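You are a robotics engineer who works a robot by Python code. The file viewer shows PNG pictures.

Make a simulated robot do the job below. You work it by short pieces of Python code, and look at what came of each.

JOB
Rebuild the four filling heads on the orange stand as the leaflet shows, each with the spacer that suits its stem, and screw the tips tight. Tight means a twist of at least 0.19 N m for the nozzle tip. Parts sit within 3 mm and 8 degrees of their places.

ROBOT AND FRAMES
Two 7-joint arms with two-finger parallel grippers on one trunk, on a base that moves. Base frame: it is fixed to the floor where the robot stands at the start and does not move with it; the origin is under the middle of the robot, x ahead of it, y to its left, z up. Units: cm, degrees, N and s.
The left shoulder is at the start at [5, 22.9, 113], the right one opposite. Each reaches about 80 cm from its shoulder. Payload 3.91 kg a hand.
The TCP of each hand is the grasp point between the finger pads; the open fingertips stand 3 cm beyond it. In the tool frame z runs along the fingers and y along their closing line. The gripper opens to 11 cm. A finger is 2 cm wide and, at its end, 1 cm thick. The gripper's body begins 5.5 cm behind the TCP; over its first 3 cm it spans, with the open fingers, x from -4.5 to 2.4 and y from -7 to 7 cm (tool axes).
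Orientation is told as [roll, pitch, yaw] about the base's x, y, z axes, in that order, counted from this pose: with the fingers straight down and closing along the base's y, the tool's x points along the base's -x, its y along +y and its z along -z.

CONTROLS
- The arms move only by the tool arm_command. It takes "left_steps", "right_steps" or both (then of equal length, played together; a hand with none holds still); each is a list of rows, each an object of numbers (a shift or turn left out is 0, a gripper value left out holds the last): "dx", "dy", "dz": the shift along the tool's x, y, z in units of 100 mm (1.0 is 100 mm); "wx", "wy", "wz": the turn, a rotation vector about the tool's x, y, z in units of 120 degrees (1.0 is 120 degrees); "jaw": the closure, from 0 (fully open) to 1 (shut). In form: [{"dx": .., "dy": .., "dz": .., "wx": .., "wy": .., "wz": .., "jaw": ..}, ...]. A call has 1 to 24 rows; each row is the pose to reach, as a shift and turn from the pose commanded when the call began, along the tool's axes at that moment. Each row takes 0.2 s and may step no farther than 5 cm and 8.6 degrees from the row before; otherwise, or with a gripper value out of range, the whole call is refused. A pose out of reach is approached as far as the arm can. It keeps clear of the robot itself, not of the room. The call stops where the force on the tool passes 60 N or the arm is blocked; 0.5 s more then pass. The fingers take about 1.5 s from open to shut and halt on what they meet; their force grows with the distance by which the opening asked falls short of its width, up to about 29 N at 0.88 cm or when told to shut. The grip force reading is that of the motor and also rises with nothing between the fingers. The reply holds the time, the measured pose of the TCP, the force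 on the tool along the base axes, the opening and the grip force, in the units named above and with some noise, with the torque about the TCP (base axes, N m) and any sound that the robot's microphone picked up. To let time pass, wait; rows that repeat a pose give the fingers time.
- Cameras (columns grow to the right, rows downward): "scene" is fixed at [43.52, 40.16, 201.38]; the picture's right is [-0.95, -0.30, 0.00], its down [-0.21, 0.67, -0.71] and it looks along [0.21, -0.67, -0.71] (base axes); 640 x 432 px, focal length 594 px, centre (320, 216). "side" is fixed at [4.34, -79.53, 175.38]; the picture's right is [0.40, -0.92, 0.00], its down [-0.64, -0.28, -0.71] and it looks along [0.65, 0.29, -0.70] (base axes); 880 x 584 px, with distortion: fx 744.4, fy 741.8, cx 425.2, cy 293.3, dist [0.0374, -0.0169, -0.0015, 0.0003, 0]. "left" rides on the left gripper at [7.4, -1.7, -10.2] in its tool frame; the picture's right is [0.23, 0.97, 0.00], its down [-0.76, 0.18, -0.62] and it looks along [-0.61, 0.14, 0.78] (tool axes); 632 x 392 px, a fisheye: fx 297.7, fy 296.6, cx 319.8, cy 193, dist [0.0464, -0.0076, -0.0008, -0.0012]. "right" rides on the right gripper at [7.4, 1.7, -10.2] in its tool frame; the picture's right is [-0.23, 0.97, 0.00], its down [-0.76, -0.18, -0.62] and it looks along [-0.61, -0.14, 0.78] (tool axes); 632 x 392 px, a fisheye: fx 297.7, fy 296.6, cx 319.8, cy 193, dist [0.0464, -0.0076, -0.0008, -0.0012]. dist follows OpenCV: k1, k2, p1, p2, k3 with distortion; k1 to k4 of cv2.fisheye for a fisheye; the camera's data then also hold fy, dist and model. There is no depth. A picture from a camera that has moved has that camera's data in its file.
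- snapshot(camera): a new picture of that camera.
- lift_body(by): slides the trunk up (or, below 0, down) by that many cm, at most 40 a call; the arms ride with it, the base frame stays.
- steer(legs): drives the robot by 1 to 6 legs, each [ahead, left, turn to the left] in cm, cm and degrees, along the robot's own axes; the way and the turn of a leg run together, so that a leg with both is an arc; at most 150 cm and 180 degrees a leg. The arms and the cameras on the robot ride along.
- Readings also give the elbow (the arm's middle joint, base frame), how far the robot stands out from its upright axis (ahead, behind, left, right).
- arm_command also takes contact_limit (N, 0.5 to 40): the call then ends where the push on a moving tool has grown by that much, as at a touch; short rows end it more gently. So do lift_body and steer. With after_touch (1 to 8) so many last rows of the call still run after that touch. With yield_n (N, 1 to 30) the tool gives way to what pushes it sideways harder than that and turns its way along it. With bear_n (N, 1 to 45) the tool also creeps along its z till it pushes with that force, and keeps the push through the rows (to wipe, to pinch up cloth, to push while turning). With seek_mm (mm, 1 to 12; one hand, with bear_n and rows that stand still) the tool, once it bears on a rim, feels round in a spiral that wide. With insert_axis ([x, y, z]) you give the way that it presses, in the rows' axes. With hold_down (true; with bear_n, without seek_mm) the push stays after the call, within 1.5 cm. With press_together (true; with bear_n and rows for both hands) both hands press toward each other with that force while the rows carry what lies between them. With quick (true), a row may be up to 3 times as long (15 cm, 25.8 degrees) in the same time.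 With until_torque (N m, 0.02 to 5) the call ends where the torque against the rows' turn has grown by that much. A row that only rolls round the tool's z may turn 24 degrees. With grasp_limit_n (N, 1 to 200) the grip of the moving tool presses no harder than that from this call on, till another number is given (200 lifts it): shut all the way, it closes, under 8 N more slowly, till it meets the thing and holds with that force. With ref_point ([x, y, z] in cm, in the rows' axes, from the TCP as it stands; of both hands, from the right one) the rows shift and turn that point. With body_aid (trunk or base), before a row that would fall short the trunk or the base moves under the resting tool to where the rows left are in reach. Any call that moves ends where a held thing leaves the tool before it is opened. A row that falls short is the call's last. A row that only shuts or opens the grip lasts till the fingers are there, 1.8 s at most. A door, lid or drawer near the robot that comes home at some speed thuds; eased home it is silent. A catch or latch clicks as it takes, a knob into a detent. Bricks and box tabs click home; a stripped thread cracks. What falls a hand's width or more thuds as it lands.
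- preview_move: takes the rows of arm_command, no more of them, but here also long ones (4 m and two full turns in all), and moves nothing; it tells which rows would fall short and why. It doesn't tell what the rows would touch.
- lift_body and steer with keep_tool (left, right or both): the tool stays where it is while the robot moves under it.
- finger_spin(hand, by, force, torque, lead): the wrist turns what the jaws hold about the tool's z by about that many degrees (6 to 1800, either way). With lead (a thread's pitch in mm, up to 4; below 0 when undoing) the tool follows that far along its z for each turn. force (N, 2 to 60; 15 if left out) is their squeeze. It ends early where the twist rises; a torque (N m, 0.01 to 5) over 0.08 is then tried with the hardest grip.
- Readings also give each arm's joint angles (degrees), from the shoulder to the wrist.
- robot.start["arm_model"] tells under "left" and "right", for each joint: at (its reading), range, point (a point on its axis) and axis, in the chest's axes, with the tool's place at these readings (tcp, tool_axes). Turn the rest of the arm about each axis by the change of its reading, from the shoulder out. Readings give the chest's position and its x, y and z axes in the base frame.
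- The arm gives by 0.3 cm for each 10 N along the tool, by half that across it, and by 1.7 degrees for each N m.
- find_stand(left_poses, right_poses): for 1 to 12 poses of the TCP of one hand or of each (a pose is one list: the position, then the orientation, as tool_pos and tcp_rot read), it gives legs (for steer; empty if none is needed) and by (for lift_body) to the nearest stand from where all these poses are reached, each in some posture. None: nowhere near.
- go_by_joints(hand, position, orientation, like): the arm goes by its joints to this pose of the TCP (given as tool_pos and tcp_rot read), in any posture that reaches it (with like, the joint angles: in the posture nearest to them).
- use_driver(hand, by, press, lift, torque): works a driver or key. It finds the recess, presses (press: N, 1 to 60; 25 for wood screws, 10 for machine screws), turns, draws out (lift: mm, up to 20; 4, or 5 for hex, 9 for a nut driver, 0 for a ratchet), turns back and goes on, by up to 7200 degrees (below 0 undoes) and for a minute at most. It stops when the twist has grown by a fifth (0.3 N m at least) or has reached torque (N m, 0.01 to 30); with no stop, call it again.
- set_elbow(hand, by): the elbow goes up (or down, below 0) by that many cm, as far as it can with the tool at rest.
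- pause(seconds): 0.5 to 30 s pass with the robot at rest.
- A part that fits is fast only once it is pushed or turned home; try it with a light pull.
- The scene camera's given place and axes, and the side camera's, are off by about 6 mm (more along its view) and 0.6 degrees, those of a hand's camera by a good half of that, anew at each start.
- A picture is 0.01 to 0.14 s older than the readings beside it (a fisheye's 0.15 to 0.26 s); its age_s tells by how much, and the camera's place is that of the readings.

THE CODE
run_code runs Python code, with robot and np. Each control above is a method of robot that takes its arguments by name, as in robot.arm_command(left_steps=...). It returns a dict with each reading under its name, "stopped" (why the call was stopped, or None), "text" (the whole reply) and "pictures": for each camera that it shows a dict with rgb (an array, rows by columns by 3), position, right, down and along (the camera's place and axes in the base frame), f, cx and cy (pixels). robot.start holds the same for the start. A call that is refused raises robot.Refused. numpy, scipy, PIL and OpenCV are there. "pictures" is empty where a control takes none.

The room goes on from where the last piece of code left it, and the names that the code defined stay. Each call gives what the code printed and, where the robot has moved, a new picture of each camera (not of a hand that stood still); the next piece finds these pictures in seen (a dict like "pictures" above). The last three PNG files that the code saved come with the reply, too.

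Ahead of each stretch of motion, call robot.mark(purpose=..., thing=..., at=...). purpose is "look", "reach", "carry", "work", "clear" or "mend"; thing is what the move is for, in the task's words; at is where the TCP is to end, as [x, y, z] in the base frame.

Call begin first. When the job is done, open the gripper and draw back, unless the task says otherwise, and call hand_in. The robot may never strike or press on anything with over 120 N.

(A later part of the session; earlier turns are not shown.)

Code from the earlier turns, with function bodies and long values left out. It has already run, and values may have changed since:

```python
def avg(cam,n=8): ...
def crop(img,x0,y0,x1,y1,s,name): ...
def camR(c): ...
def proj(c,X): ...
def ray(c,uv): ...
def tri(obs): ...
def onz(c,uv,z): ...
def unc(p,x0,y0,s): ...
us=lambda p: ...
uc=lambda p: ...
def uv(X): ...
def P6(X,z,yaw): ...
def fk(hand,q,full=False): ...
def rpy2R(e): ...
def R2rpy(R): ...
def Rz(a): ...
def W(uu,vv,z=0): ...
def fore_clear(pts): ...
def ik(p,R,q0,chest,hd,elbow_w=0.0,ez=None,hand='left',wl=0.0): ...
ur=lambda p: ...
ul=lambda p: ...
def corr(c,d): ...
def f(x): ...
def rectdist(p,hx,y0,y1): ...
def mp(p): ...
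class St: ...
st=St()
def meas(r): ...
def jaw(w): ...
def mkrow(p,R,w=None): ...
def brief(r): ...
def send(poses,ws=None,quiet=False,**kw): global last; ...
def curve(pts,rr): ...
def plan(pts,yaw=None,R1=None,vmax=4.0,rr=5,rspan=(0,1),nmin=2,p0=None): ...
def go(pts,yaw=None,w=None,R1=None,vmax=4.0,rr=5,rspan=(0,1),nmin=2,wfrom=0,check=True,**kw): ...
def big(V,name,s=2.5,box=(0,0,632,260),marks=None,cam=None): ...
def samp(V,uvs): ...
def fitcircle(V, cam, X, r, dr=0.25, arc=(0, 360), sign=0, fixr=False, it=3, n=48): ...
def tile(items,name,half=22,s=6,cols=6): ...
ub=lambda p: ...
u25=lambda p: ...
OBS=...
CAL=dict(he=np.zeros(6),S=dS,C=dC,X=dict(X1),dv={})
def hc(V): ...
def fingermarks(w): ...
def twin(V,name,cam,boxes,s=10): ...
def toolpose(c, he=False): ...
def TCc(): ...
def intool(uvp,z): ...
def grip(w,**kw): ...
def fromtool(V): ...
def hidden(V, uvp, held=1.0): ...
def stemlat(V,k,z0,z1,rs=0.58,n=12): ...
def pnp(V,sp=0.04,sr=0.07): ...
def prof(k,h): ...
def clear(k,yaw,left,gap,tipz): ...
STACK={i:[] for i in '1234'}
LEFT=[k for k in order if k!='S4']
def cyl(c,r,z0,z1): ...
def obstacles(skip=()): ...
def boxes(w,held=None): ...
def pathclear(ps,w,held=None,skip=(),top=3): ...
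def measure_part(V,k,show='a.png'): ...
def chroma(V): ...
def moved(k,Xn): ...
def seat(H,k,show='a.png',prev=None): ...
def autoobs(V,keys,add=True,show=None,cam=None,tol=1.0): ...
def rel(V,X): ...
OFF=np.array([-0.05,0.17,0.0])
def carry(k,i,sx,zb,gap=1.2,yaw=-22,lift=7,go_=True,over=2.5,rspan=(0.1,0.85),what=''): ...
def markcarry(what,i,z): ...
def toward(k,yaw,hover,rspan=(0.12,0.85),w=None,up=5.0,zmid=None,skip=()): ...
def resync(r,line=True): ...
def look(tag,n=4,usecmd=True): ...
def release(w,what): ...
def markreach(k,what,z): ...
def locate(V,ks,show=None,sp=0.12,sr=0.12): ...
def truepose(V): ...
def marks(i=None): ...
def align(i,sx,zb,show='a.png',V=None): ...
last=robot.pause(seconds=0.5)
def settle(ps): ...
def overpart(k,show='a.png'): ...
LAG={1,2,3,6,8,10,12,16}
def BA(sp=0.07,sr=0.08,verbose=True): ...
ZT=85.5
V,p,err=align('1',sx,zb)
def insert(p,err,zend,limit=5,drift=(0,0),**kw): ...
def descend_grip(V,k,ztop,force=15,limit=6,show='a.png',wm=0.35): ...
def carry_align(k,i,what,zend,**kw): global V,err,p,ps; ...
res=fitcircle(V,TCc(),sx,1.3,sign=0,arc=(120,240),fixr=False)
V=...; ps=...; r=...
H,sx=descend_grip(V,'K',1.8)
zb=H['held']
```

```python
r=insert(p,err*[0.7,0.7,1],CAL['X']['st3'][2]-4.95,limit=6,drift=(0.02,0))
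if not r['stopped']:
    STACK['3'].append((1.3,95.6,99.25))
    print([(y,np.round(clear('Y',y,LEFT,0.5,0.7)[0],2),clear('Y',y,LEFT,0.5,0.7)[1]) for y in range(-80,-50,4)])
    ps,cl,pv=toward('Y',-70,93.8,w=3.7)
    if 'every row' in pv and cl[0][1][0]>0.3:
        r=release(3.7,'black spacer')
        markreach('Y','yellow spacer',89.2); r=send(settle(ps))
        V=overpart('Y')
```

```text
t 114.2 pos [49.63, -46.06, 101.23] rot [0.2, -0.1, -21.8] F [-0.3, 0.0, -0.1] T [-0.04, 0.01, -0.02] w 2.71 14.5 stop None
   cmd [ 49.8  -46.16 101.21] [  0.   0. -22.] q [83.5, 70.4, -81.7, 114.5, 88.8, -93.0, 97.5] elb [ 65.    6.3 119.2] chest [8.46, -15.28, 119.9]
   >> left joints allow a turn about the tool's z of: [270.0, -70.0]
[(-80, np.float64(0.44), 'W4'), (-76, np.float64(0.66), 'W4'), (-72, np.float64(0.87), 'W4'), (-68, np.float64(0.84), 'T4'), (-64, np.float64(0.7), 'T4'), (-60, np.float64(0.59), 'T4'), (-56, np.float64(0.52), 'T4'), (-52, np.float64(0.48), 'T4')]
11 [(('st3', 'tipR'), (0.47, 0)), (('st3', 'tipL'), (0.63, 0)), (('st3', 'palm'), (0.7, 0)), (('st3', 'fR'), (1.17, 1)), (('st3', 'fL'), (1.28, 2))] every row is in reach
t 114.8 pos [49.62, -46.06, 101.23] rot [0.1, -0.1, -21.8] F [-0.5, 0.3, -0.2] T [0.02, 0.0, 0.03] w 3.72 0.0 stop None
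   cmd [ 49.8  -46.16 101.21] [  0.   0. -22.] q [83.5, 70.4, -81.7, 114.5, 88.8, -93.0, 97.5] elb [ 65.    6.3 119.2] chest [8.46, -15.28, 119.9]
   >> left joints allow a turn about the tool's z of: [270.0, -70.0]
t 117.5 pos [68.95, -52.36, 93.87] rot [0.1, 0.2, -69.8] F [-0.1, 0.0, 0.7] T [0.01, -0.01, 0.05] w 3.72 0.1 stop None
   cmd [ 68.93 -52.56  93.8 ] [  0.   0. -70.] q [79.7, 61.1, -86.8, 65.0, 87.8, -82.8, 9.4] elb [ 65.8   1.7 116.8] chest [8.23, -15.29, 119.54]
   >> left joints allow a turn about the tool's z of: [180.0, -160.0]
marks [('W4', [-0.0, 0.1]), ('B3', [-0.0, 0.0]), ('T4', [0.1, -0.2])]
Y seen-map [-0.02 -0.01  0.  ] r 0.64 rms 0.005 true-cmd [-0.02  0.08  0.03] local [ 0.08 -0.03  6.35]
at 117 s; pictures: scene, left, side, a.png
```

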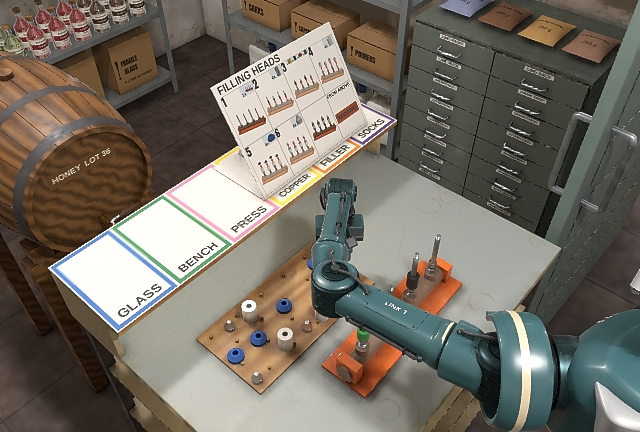

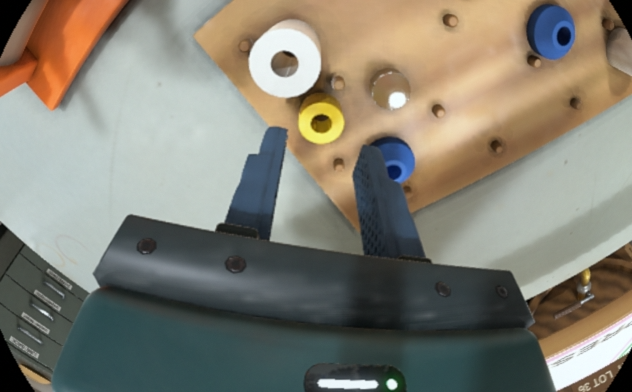

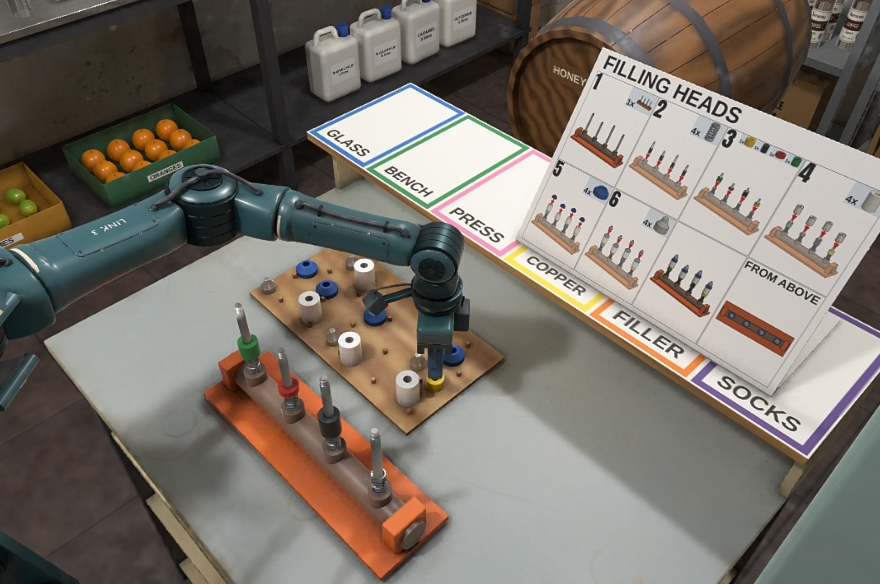

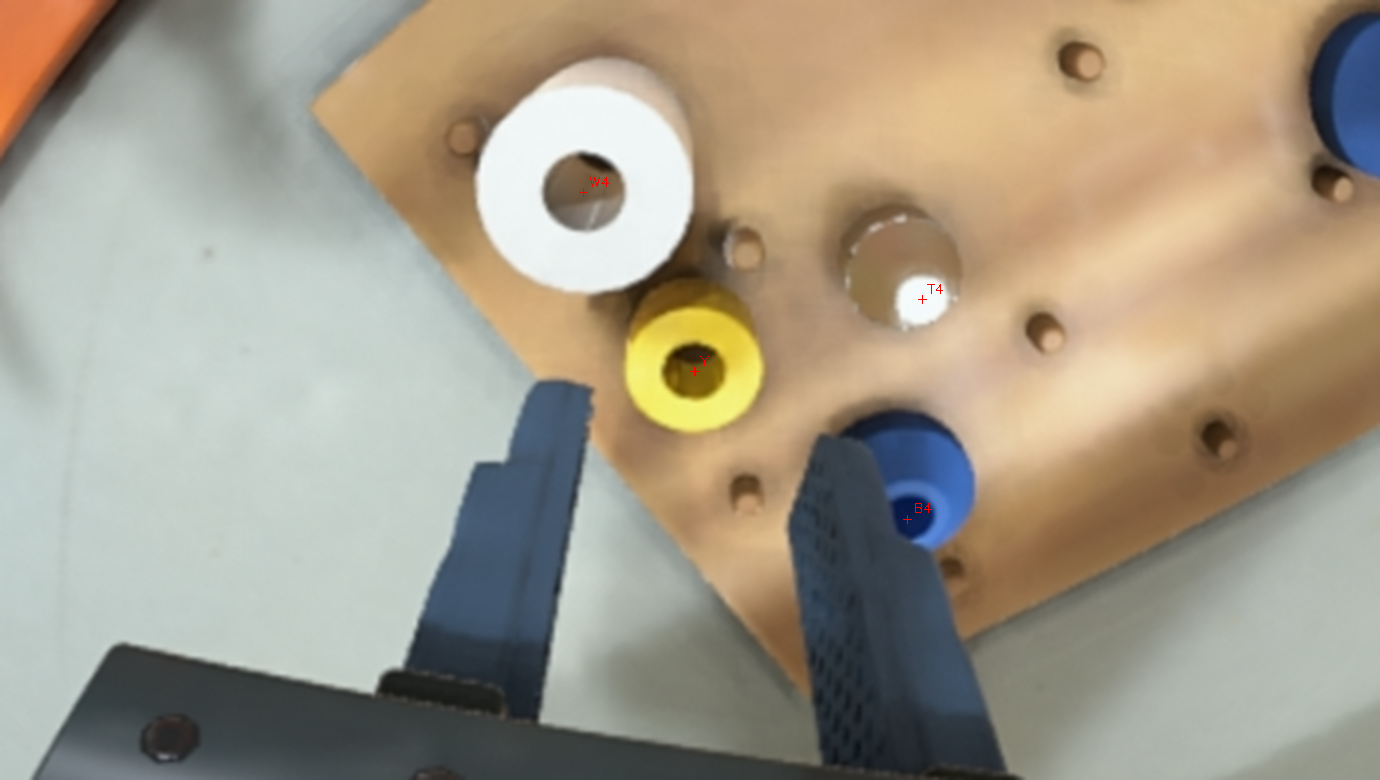

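```python
H,sx=descend_grip(V,'Y',1.8)
zb=H['held']
if abs(sx[0])<0.3 and 2.3<last['left_grip_width']<2.8: carry_align('Y','4','yellow spacer onto the right-hand stem',99.6,lift=9,rspan=(0.18,0.88))
```

```text
local [ 0.08 -0.03  6.33] true-cmd [-0.01  0.08  0.03]
t 120.7 pos [68.95, -52.4, 89.35] rot [0.1, 0.1, -69.7] F [0.4, -0.2, 0.0] T [-0.05, 0.0, 0.0] w 2.7 13.3 stop None
   cmd [ 68.9  -52.54  89.28] [  0.   0. -70.] q [74.4, 59.4, -86.8, 62.1, 87.6, -77.4, 8.4] elb [ 65.8   1.  114.9] chest [8.23, -15.29, 119.54]
   >> left joints allow a turn about the tool's z of: [180.0, -160.0]
marks [('W4', [0.0, 0.0]), ('B3', [-0.0, 0.0]), ('T4', [0.0, -0.2])] true-cmd [ 0.02  0.11 -0.07]
seat Y [ 0.057 -0.018  1.72 ] r 0.65 rms 0.006 bottom at 3.71
13 [(('pegs', 'held'), (0.72, 0)), (('W4', 'fL'), (1.14, 0)), (('st4', 'held'), (1.2, 12)), (('pegs', 'tipR'), (1.24, 0))] every row is in reach
t 123.7 pos [46.38, -54.44, 109.79] rot [-0.1, -0.1, -22.0] F [-0.4, -0.8, -1.0] T [0.01, -0.01, 0.0] w 2.72 12.9 stop None
   cmd [ 46.45 -54.56 109.47] [  0.   0. -22.] q [94.4, 52.0, -79.5, 96.5, 94.2, -103.4, 98.6] elb [ 65.6  -3.4 121.6] chest [8.24, -15.29, 119.54]
   >> left joints allow a turn about the tool's z of: [270.0, -70.0]
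marks [('W2', [-0.0, 0.1]), ('W3', [-0.1, 0.1]), ('B1', [-0.0, -0.1]), ('B2', [0.1, -0.0]), ('B3', [0.0, -0.1]), ('T3', [0.4, 0.3]), ('c4', [-0.3, -0.1]), ('st2', [0.0, 0.5]), ('st3', [0.1, -0.3])]
true-cmd [-0.02  0.08  0.4 ] rot [ 1.000e-02 -2.300e-01 -2.204e+01] stem-part [-0.04  0.1  -1.6 ] edge check (array([0.13, 0.99]), 0.011, 0.584)
seat now [ 0.05  -0.018  1.72 ]
at 124 s; pictures: scene, left, side, a.png, b.png
```

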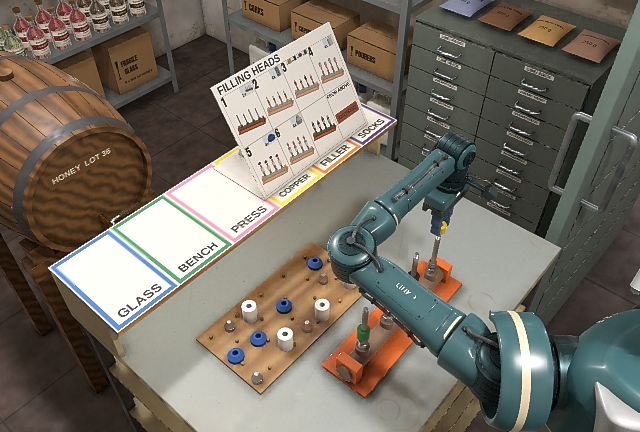

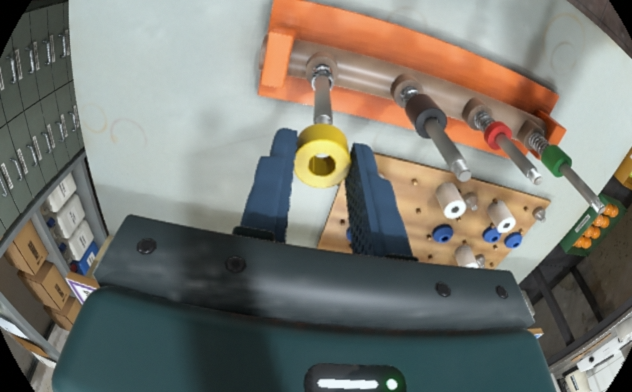

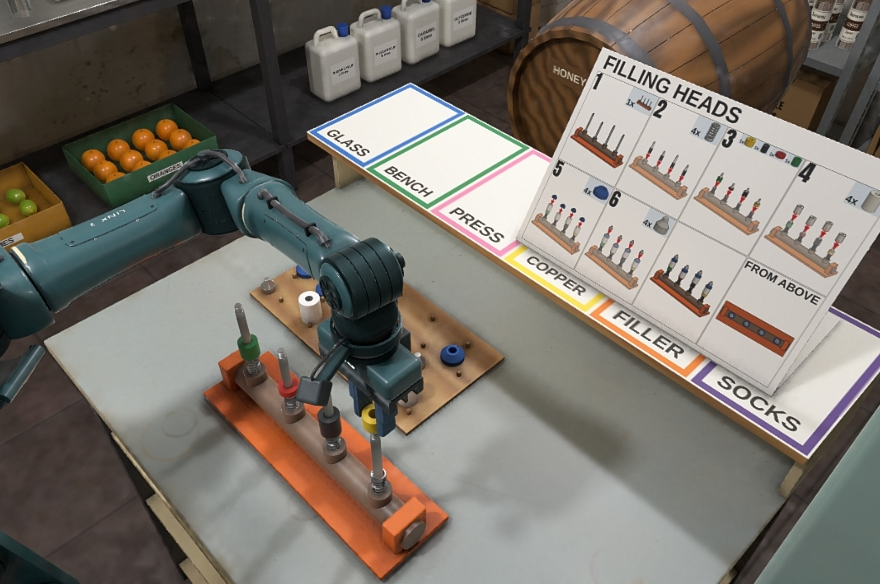

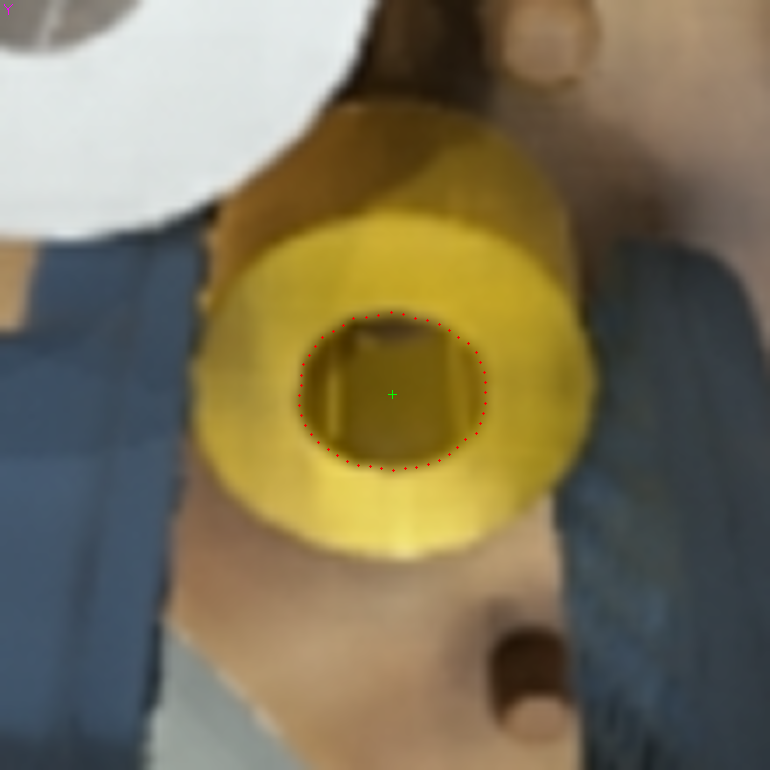

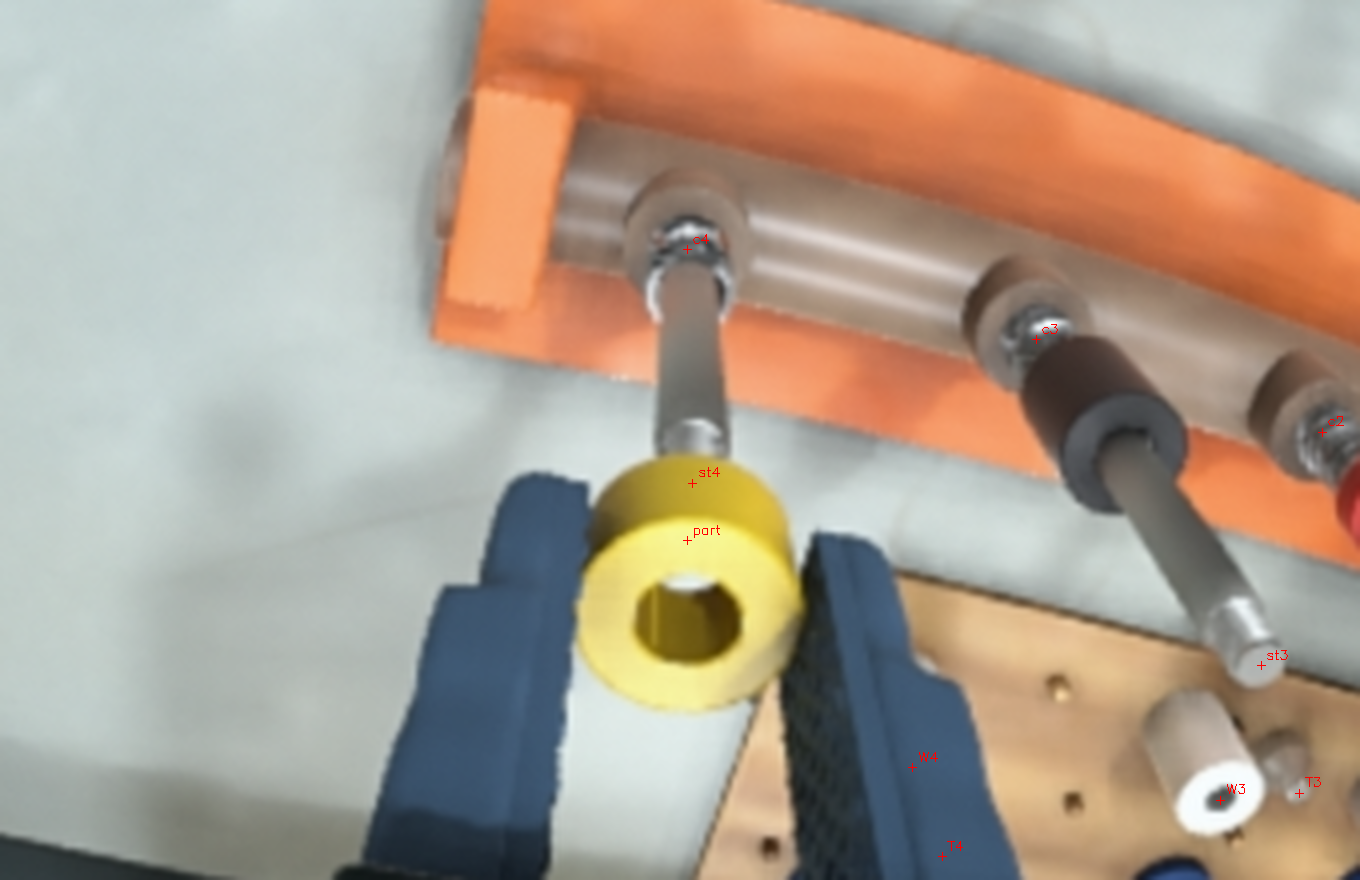

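```python
def insert(p,err,zend,limit=6,drift=(0,0),**kw):
    c=st.p+[err[0],err[1],0]; zoff=0.03; gap=-err[2]-(p[2]-st.p[2]-zoff); z0=st.p[2]+zoff
    zs=[z0-0.35*gap,z0-0.75*gap,z0-gap-0.2,z0-gap-0.7,z0-gap-1.3]
    zs=[z for z in zs if z>zend+0.6]
    while zs[-1]-1.5>zend+0.9: zs.append(zs[-1]-1.5)
    if zs[-1]>zend+1.1: zs.append(zend+0.9)
    zs+=[zend+0.3,zend]
    fr=lambda z:np.clip((z0-gap-z)/9,0,1)
    r=send([(np.array([c[0]+drift[0]*fr(z),c[1]+drift[1]*fr(z),z-zoff]),st.R) for z in zs],contact_limit=limit,**kw)
    if r['stopped']: resync(r)
    return r
def next_part(k,yaw,hover,w,wrel,what_rel,what,zg,**kw):
    global ps,V
    ps,cl,pv=toward(k,yaw,hover,w=wrel,**kw)
    if 'every row' in pv and cl[0][1][0]>0.25:
        r=release(wrel,what_rel)
        markreach(k,what,zg); ps=settle(ps); r=send(ps,[wrel]*3+[w]*(len(ps)-3))
        V=overpart(k)
    else: print('NOT SENT')
r=insert(p,err*[0.7,0.7,1],CAL['X']['st4'][2]-4.95)
if not r['stopped']:
    STACK['4'].append((1.3,95.6,97.65))
    next_part('W4',-22,95.0,4.6,3.8,'yellow spacer','first white sleeve',91.2)
```

```text
t 128.1 pos [46.37, -54.31, 99.66] rot [-0.2, 0.0, -22.0] F [-2.3, -1.0, 0.9] T [-0.02, 0.05, -0.02] w 2.72 13.0 stop None
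   cmd [ 46.42 -54.49  99.58] [  0.   0. -22.] q [83.6, 53.9, -83.8, 99.4, 86.3, -91.5, 98.5] elb [ 65.7  -2.6 118.1] chest [8.31, -15.34, 119.93]
   >> left joints allow a turn about the tool's z of: [270.0, -70.0]
11 [(('st4', 'tipR'), (0.53, 0)), (('st4', 'tipL'), (0.67, 0)), (('st4', 'palm'), (0.69, 0)), (('st4', 'fL'), (1.15, 2)), (('st4', 'fR'), (1.23, 0))] every row is in reach
t 128.6 pos [46.41, -54.29, 99.63] rot [-0.1, 0.0, -22.0] F [-0.2, -0.1, -0.3] T [-0.04, -0.01, -0.04] w 3.84 0.1 stop None
   cmd [ 46.42 -54.49  99.58] [  0.   0. -22.] q [83.5, 53.9, -83.8, 99.4, 86.3, -91.5, 98.5] elb [ 66.   -2.2 118.2] chest [8.33, -15.33, 119.93]
   >> left joints allow a turn about the tool's z of: [270.0, -70.0]
t 131.2 pos [64.97, -49.63, 95.05] rot [0.2, 0.1, -22.0] F [-0.4, -0.3, 0.4] T [0.03, 0.0, 0.02] w 4.64 0.0 stop None
   cmd [ 65.05 -49.83  95.  ] [  0.   0. -22.] q [80.8, 68.4, -87.4, 81.5, 87.7, -83.8, 66.5] elb [ 65.4   5.4 117.6] chest [8.33, -15.3, 119.53]
   >> left joints allow a turn about the tool's z of: [240.0, -100.0]
marks [('W2', [0.1, 0.0]), ('W3', [0.0, 0.0]), ('B1', [-0.0, -0.1]), ('B2', [0.0, -0.0]), ('B3', [-0.1, 0.1]), ('T3', [0.0, 0.0]), ('T4', [-0.0, -0.1])]
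W4 seen-map [0.01 0.02 0.  ] r 0.63 rms 0.007 true-cmd [0.03 0.17 0.09] local [ 0.07 -0.02  4.91]
at 131 s; pictures: scene, left, side, a.png
```

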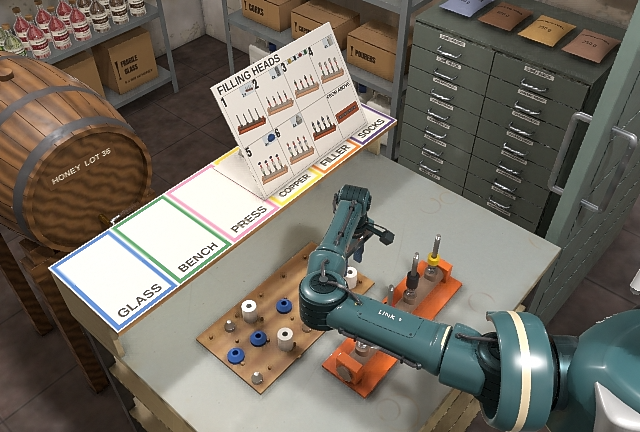

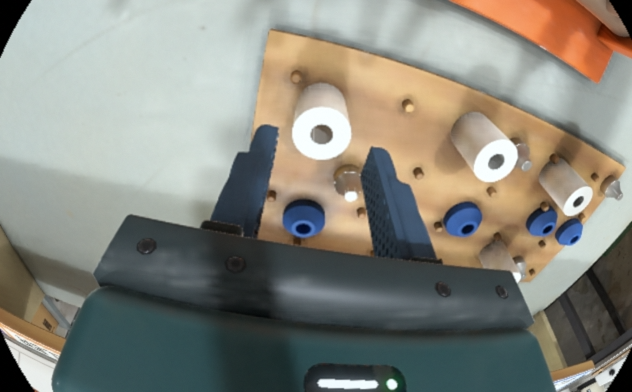

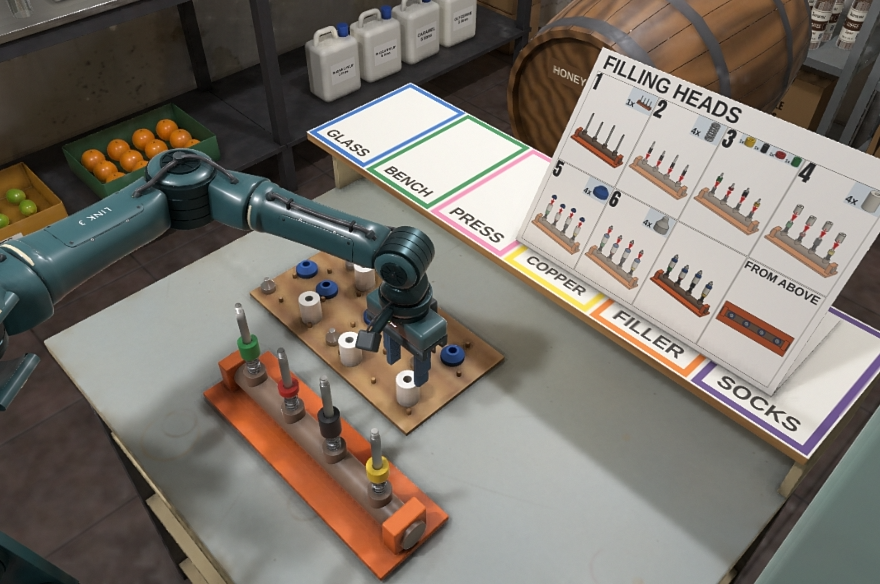

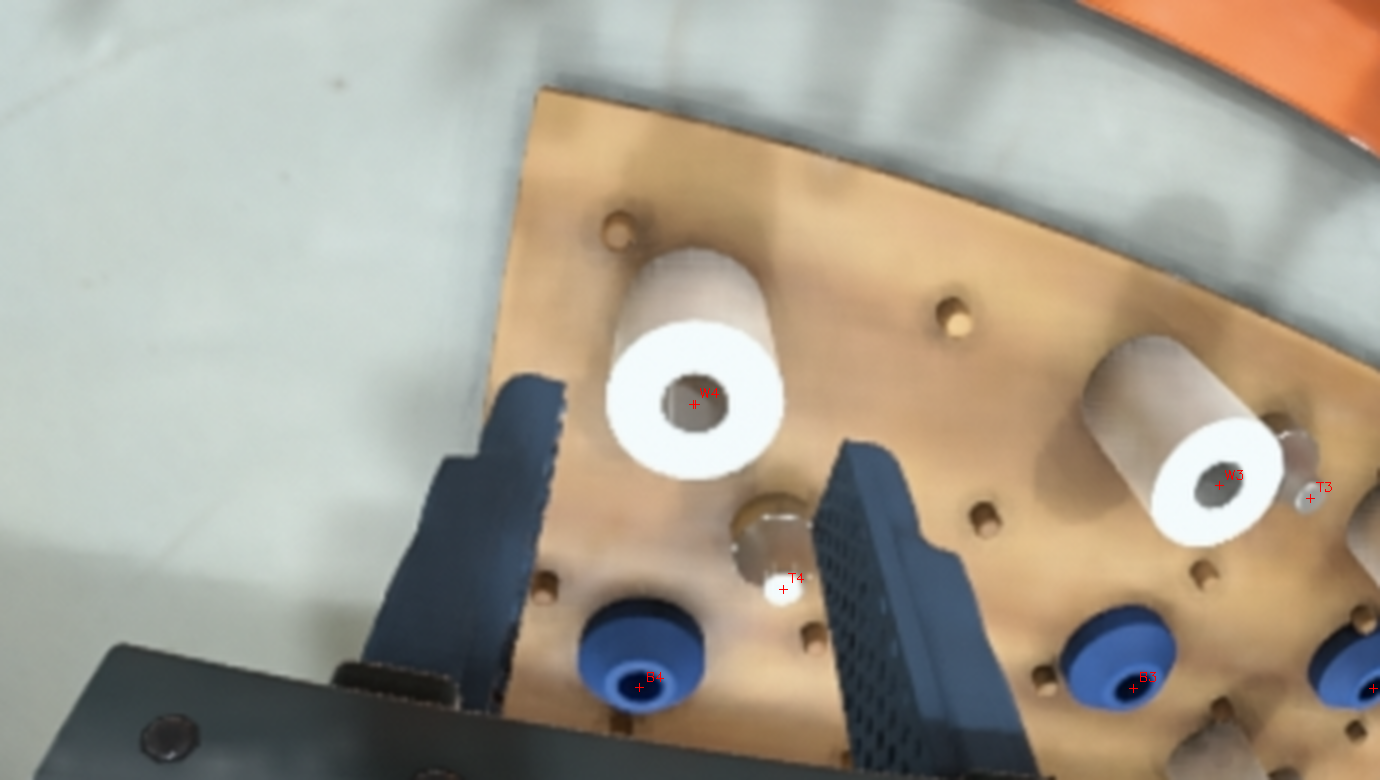

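```python
H,sx=descend_grip(V,'W4',0.6)
zb=H['held']
if abs(sx[0])<0.3 and 3.0<last['left_grip_width']<3.7: carry_align('W4','4','white sleeve onto the right-hand stem',103.0)
```

```text
local [ 0.06 -0.01  4.93] true-cmd [0.02 0.16 0.11]
t 134.4 pos [64.88, -49.68, 90.79] rot [0.2, 0.1, -22.0] F [0.6, 1.2, 0.8] T [-0.02, 0.02, -0.02] w 3.23 13.6 stop None
   cmd [ 65.03 -49.82  90.74] [  0.   0. -22.] q [75.8, 66.9, -88.2, 79.5, 86.7, -78.1, 66.1] elb [ 65.2   5.1 116.4] chest [8.32, -15.3, 119.54]
   >> left joints allow a turn about the tool's z of: [230.0, -100.0]
marks [('W2', [-0.0, -0.1]), ('W3', [0.1, 0.1]), ('B1', [-0.0, -0.1]), ('B2', [-0.0, -0.0]), ('T3', [-0.2, 0.1])] true-cmd [-0.03  0.15 -0.03]
seat W4 [ 0.011 -0.02   0.533] r 0.64 rms 0.005 bottom at 5.21
12 [(('pegs', 'held'), (0.0, 0)), (('st4', 'held'), (1.2, 11)), (('pegs', 'tipL'), (1.66, 0)), (('pegs', 'tipR'), (2.58, 0))] every row is in reach
t 137.3 pos [46.36, -54.36, 111.0] rot [-0.1, 0.0, -21.9] F [-0.1, 0.3, 0.4] T [0.0, 0.0, 0.01] w 3.21 13.0 stop None
   cmd [ 46.42 -54.53 110.95] [  0.   0. -22.] q [97.3, 52.1, -82.0, 96.0, 96.0, -103.2, 98.4] elb [ 65.9  -3.3 123. ] chest [8.48, -15.23, 120.01]
   >> left joints allow a turn about the tool's z of: [270.0, -70.0]
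marks [('W2', [0.1, -0.1]), ('W3', [0.0, 0.0]), ('B1', [0.0, -0.1]), ('B2', [-0.0, 0.0]), ('B3', [0.1, -0.0]), ('T1', [-0.6, 0.6]), ('T3', [0.1, 0.5]), ('st2', [-0.4, 0.3]), ('st3', [0.0, -0.3])]
true-cmd [ 0.05  0.14 -0.03] rot [ 3.000e-02 -1.000e-02 -2.193e+01] stem-part [-0.1   0.02 -1.17] edge check (array([0.14, 0.99]), -0.046, 0.594)
seat now [ 0.011 -0.019  0.533]
at 137 s; pictures: scene, left, side, a.png, b.png
```

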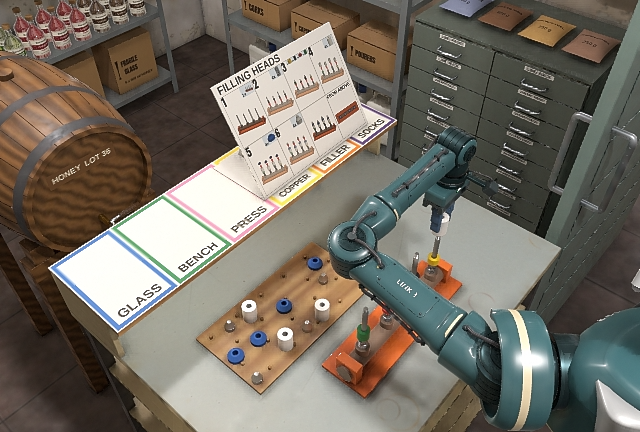

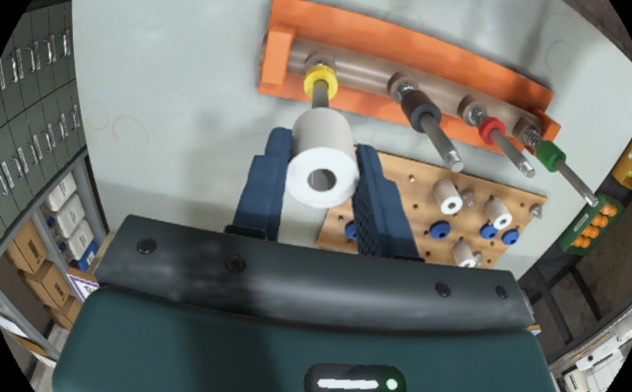

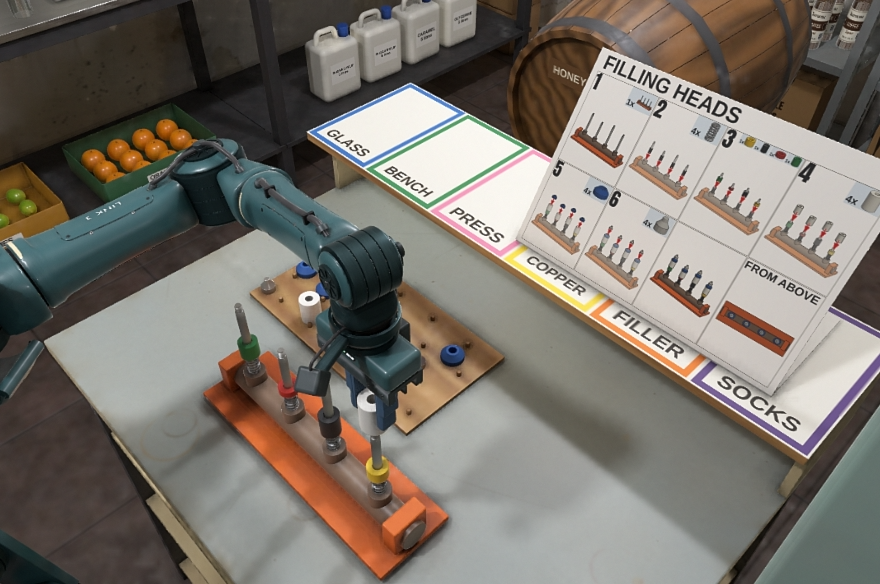

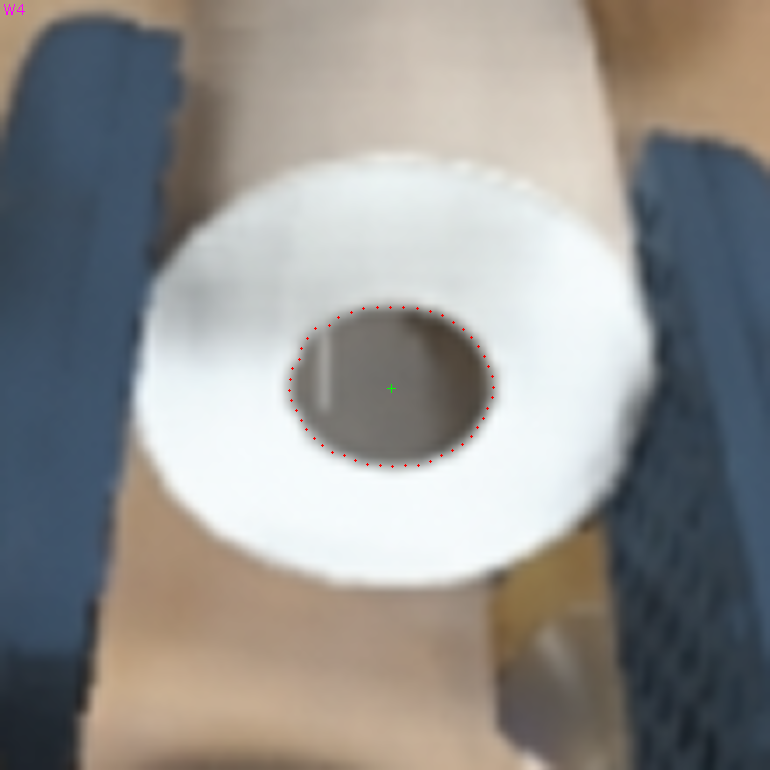

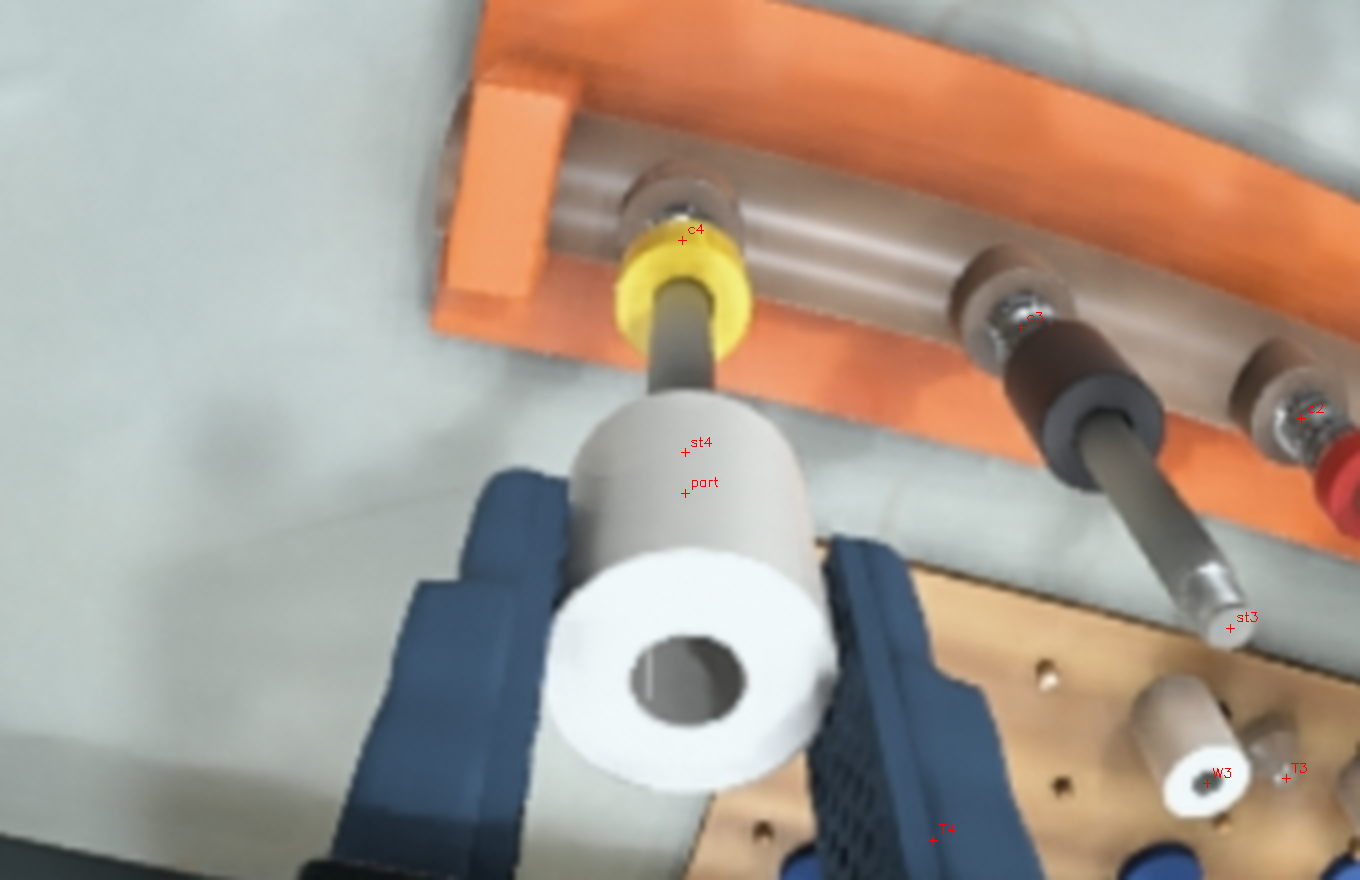

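```python
r=insert(p,np.array([-0.09,-0.01,err[2]]),97.63+zb+0.1)
if not r['stopped']:
    STACK['4'].append((1.68,97.6,102.35))
    next_part('W3',-22,95.0,4.5,4.5,'white sleeve','second white sleeve',90.8,up=4)
```

```text
t 141.0 pos [46.27, -54.27, 102.98] rot [0.0, 0.0, -21.9] F [0.0, 0.1, -0.8] T [-0.01, 0.01, 0.02] w 3.21 13.2 stop None
   cmd [ 46.33 -54.54 102.91] [  0.   0. -22.] q [88.8, 53.7, -85.4, 99.2, 89.9, -93.8, 98.9] elb [ 66.1  -2.9 120.2] chest [8.34, -15.35, 120.17]
   >> left joints allow a turn about the tool's z of: [270.0, -70.0]
13 [(('st4', 'tipR'), (0.41, 0)), (('st4', 'tipL'), (0.6, 1)), (('st4', 'fR'), (0.6, 0)), (('st4', 'fL'), (0.85, 0)), (('W3', 'tipR'), (1.85, 12))] every row is in reach
t 141.6 pos [46.27, -54.27, 102.98] rot [0.0, 0.0, -21.9] F [-0.1, -0.1, 0.2] T [-0.01, 0.02, 0.01] w 4.51 0.1 stop None
   cmd [ 46.33 -54.54 102.91] [  0.   0. -22.] q [88.8, 53.7, -85.4, 99.2, 89.9, -93.8, 98.9] elb [ 66.1  -2.9 120.2] chest [8.33, -15.35, 120.17]
   >> left joints allow a turn about the tool's z of: [270.0, -70.0]
t 144.7 pos [68.32, -38.29, 94.96] rot [0.0, 0.0, -21.9] F [-0.3, 1.3, 0.7] T [-0.03, 0.0, -0.02] w 4.51 0.1 stop None
   cmd [ 68.5  -38.49  95.  ] [  0.   0. -22.] q [75.6, 88.1, -86.4, 95.1, 88.5, -79.4, 60.5] elb [ 61.4  15.2 119.7] chest [8.33, -15.34, 120.17]
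   >> left joints allow a turn about the tool's z of: [230.0, -110.0]
marks [('W2', [-0.0, 0.0]), ('B1', [0.1, -0.0]), ('B2', [0.0, 0.0]), ('B3', [0.0, 0.0]), ('T1', [-0.1, 0.1]), ('T4', [-0.1, -0.1])]
W3 seen-map [ 0.01 -0.    0.  ] r 0.64 rms 0.006 true-cmd [-0.11  0.17 -0.01] local [-0.06  0.02  4.82]
at 145 s; pictures: scene, left, side, a.png
```

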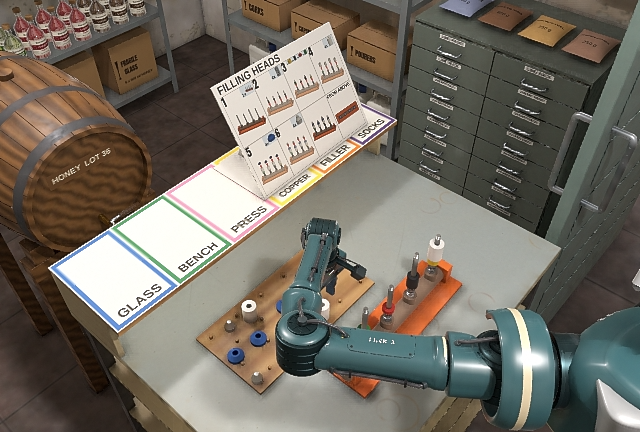

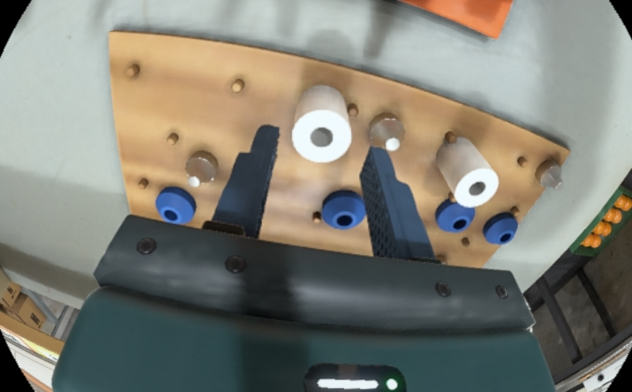

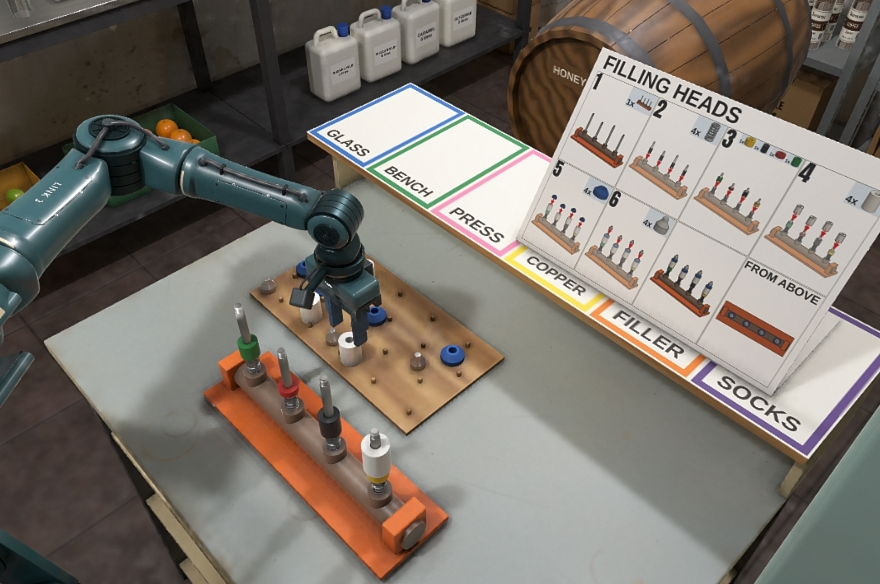

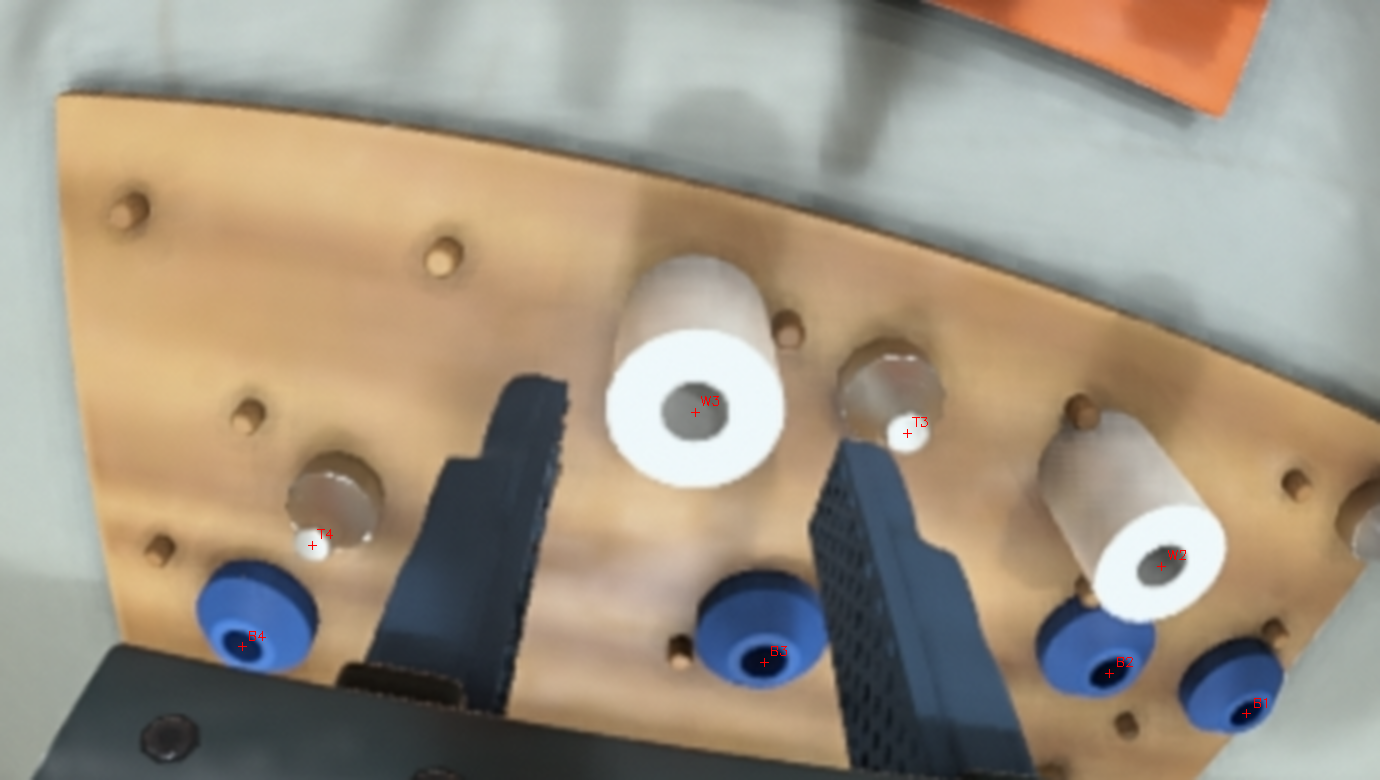

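```python
H,sx=descend_grip(V,'W3',0.8)
zb=H['held']
if abs(sx[0])<0.3 and 3.0<last['left_grip_width']<3.7: carry_align('W3','3','white sleeve onto the third stem',104.8,lift=10)
```

```text
local [-0.06  0.02  4.82] true-cmd [-0.12  0.17 -0.  ]
t 148.0 pos [68.32, -38.16, 91.09] rot [0.0, 0.0, -21.9] F [-0.1, 0.4, 0.2] T [-0.02, -0.02, 0.01] w 3.32 12.9 stop None
   cmd [ 68.52 -38.49  90.98] [  0.   0. -22.] q [71.4, 86.4, -88.8, 93.1, 87.8, -72.8, 60.4] elb [ 61.7  14.5 119.1] chest [8.33, -15.35, 120.17]
   >> left joints allow a turn about the tool's z of: [230.0, -110.0]
marks [('W2', [-0.0, 0.0]), ('T1', [0.0, -0.0])] true-cmd [-0.14  0.18  0.03]
seat W3 [-0.06  -0.017  0.83 ] r 0.65 rms 0.005 bottom at 5.51
13 [(('pegs', 'held'), (0.14, 0)), (('st3', 'held'), (1.2, 12)), (('T3', 'tipR'), (1.78, 0)), (('pegs', 'tipR'), (1.81, 0))] every row is in reach
t 151.0 pos [49.7, -46.03, 112.91] rot [0.0, 0.0, -21.9] F [-0.7, 1.0, -0.6] T [-0.02, -0.02, 0.01] w 3.32 13.0 stop None
   cmd [ 49.73 -46.17 112.88] [  0.   0. -22.] q [98.7, 67.4, -78.1, 109.9, 100.4, -107.6, 97.9] elb [ 65.4   4.6 122.5] chest [8.41, -15.37, 120.15]
   >> left joints allow a turn about the tool's z of: [270.0, -70.0]
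marks [('W2', [0.0, -0.0]), ('B1', [0.0, -0.1]), ('st1', [-0.0, 0.2]), ('st2', [0.1, 0.2]), ('st4', [-0.0, -0.1])]
true-cmd [0.09 0.21 0.14] rot [ 7.000e-02 -1.000e-02 -2.193e+01] stem-part [-0.15 -0.04 -1.34] edge check (array([0.15, 0.99]), 0.002, 0.61)
seat now [-0.062 -0.016  0.83 ]
at 151 s; pictures: scene, left, side, a.png, b.png
```

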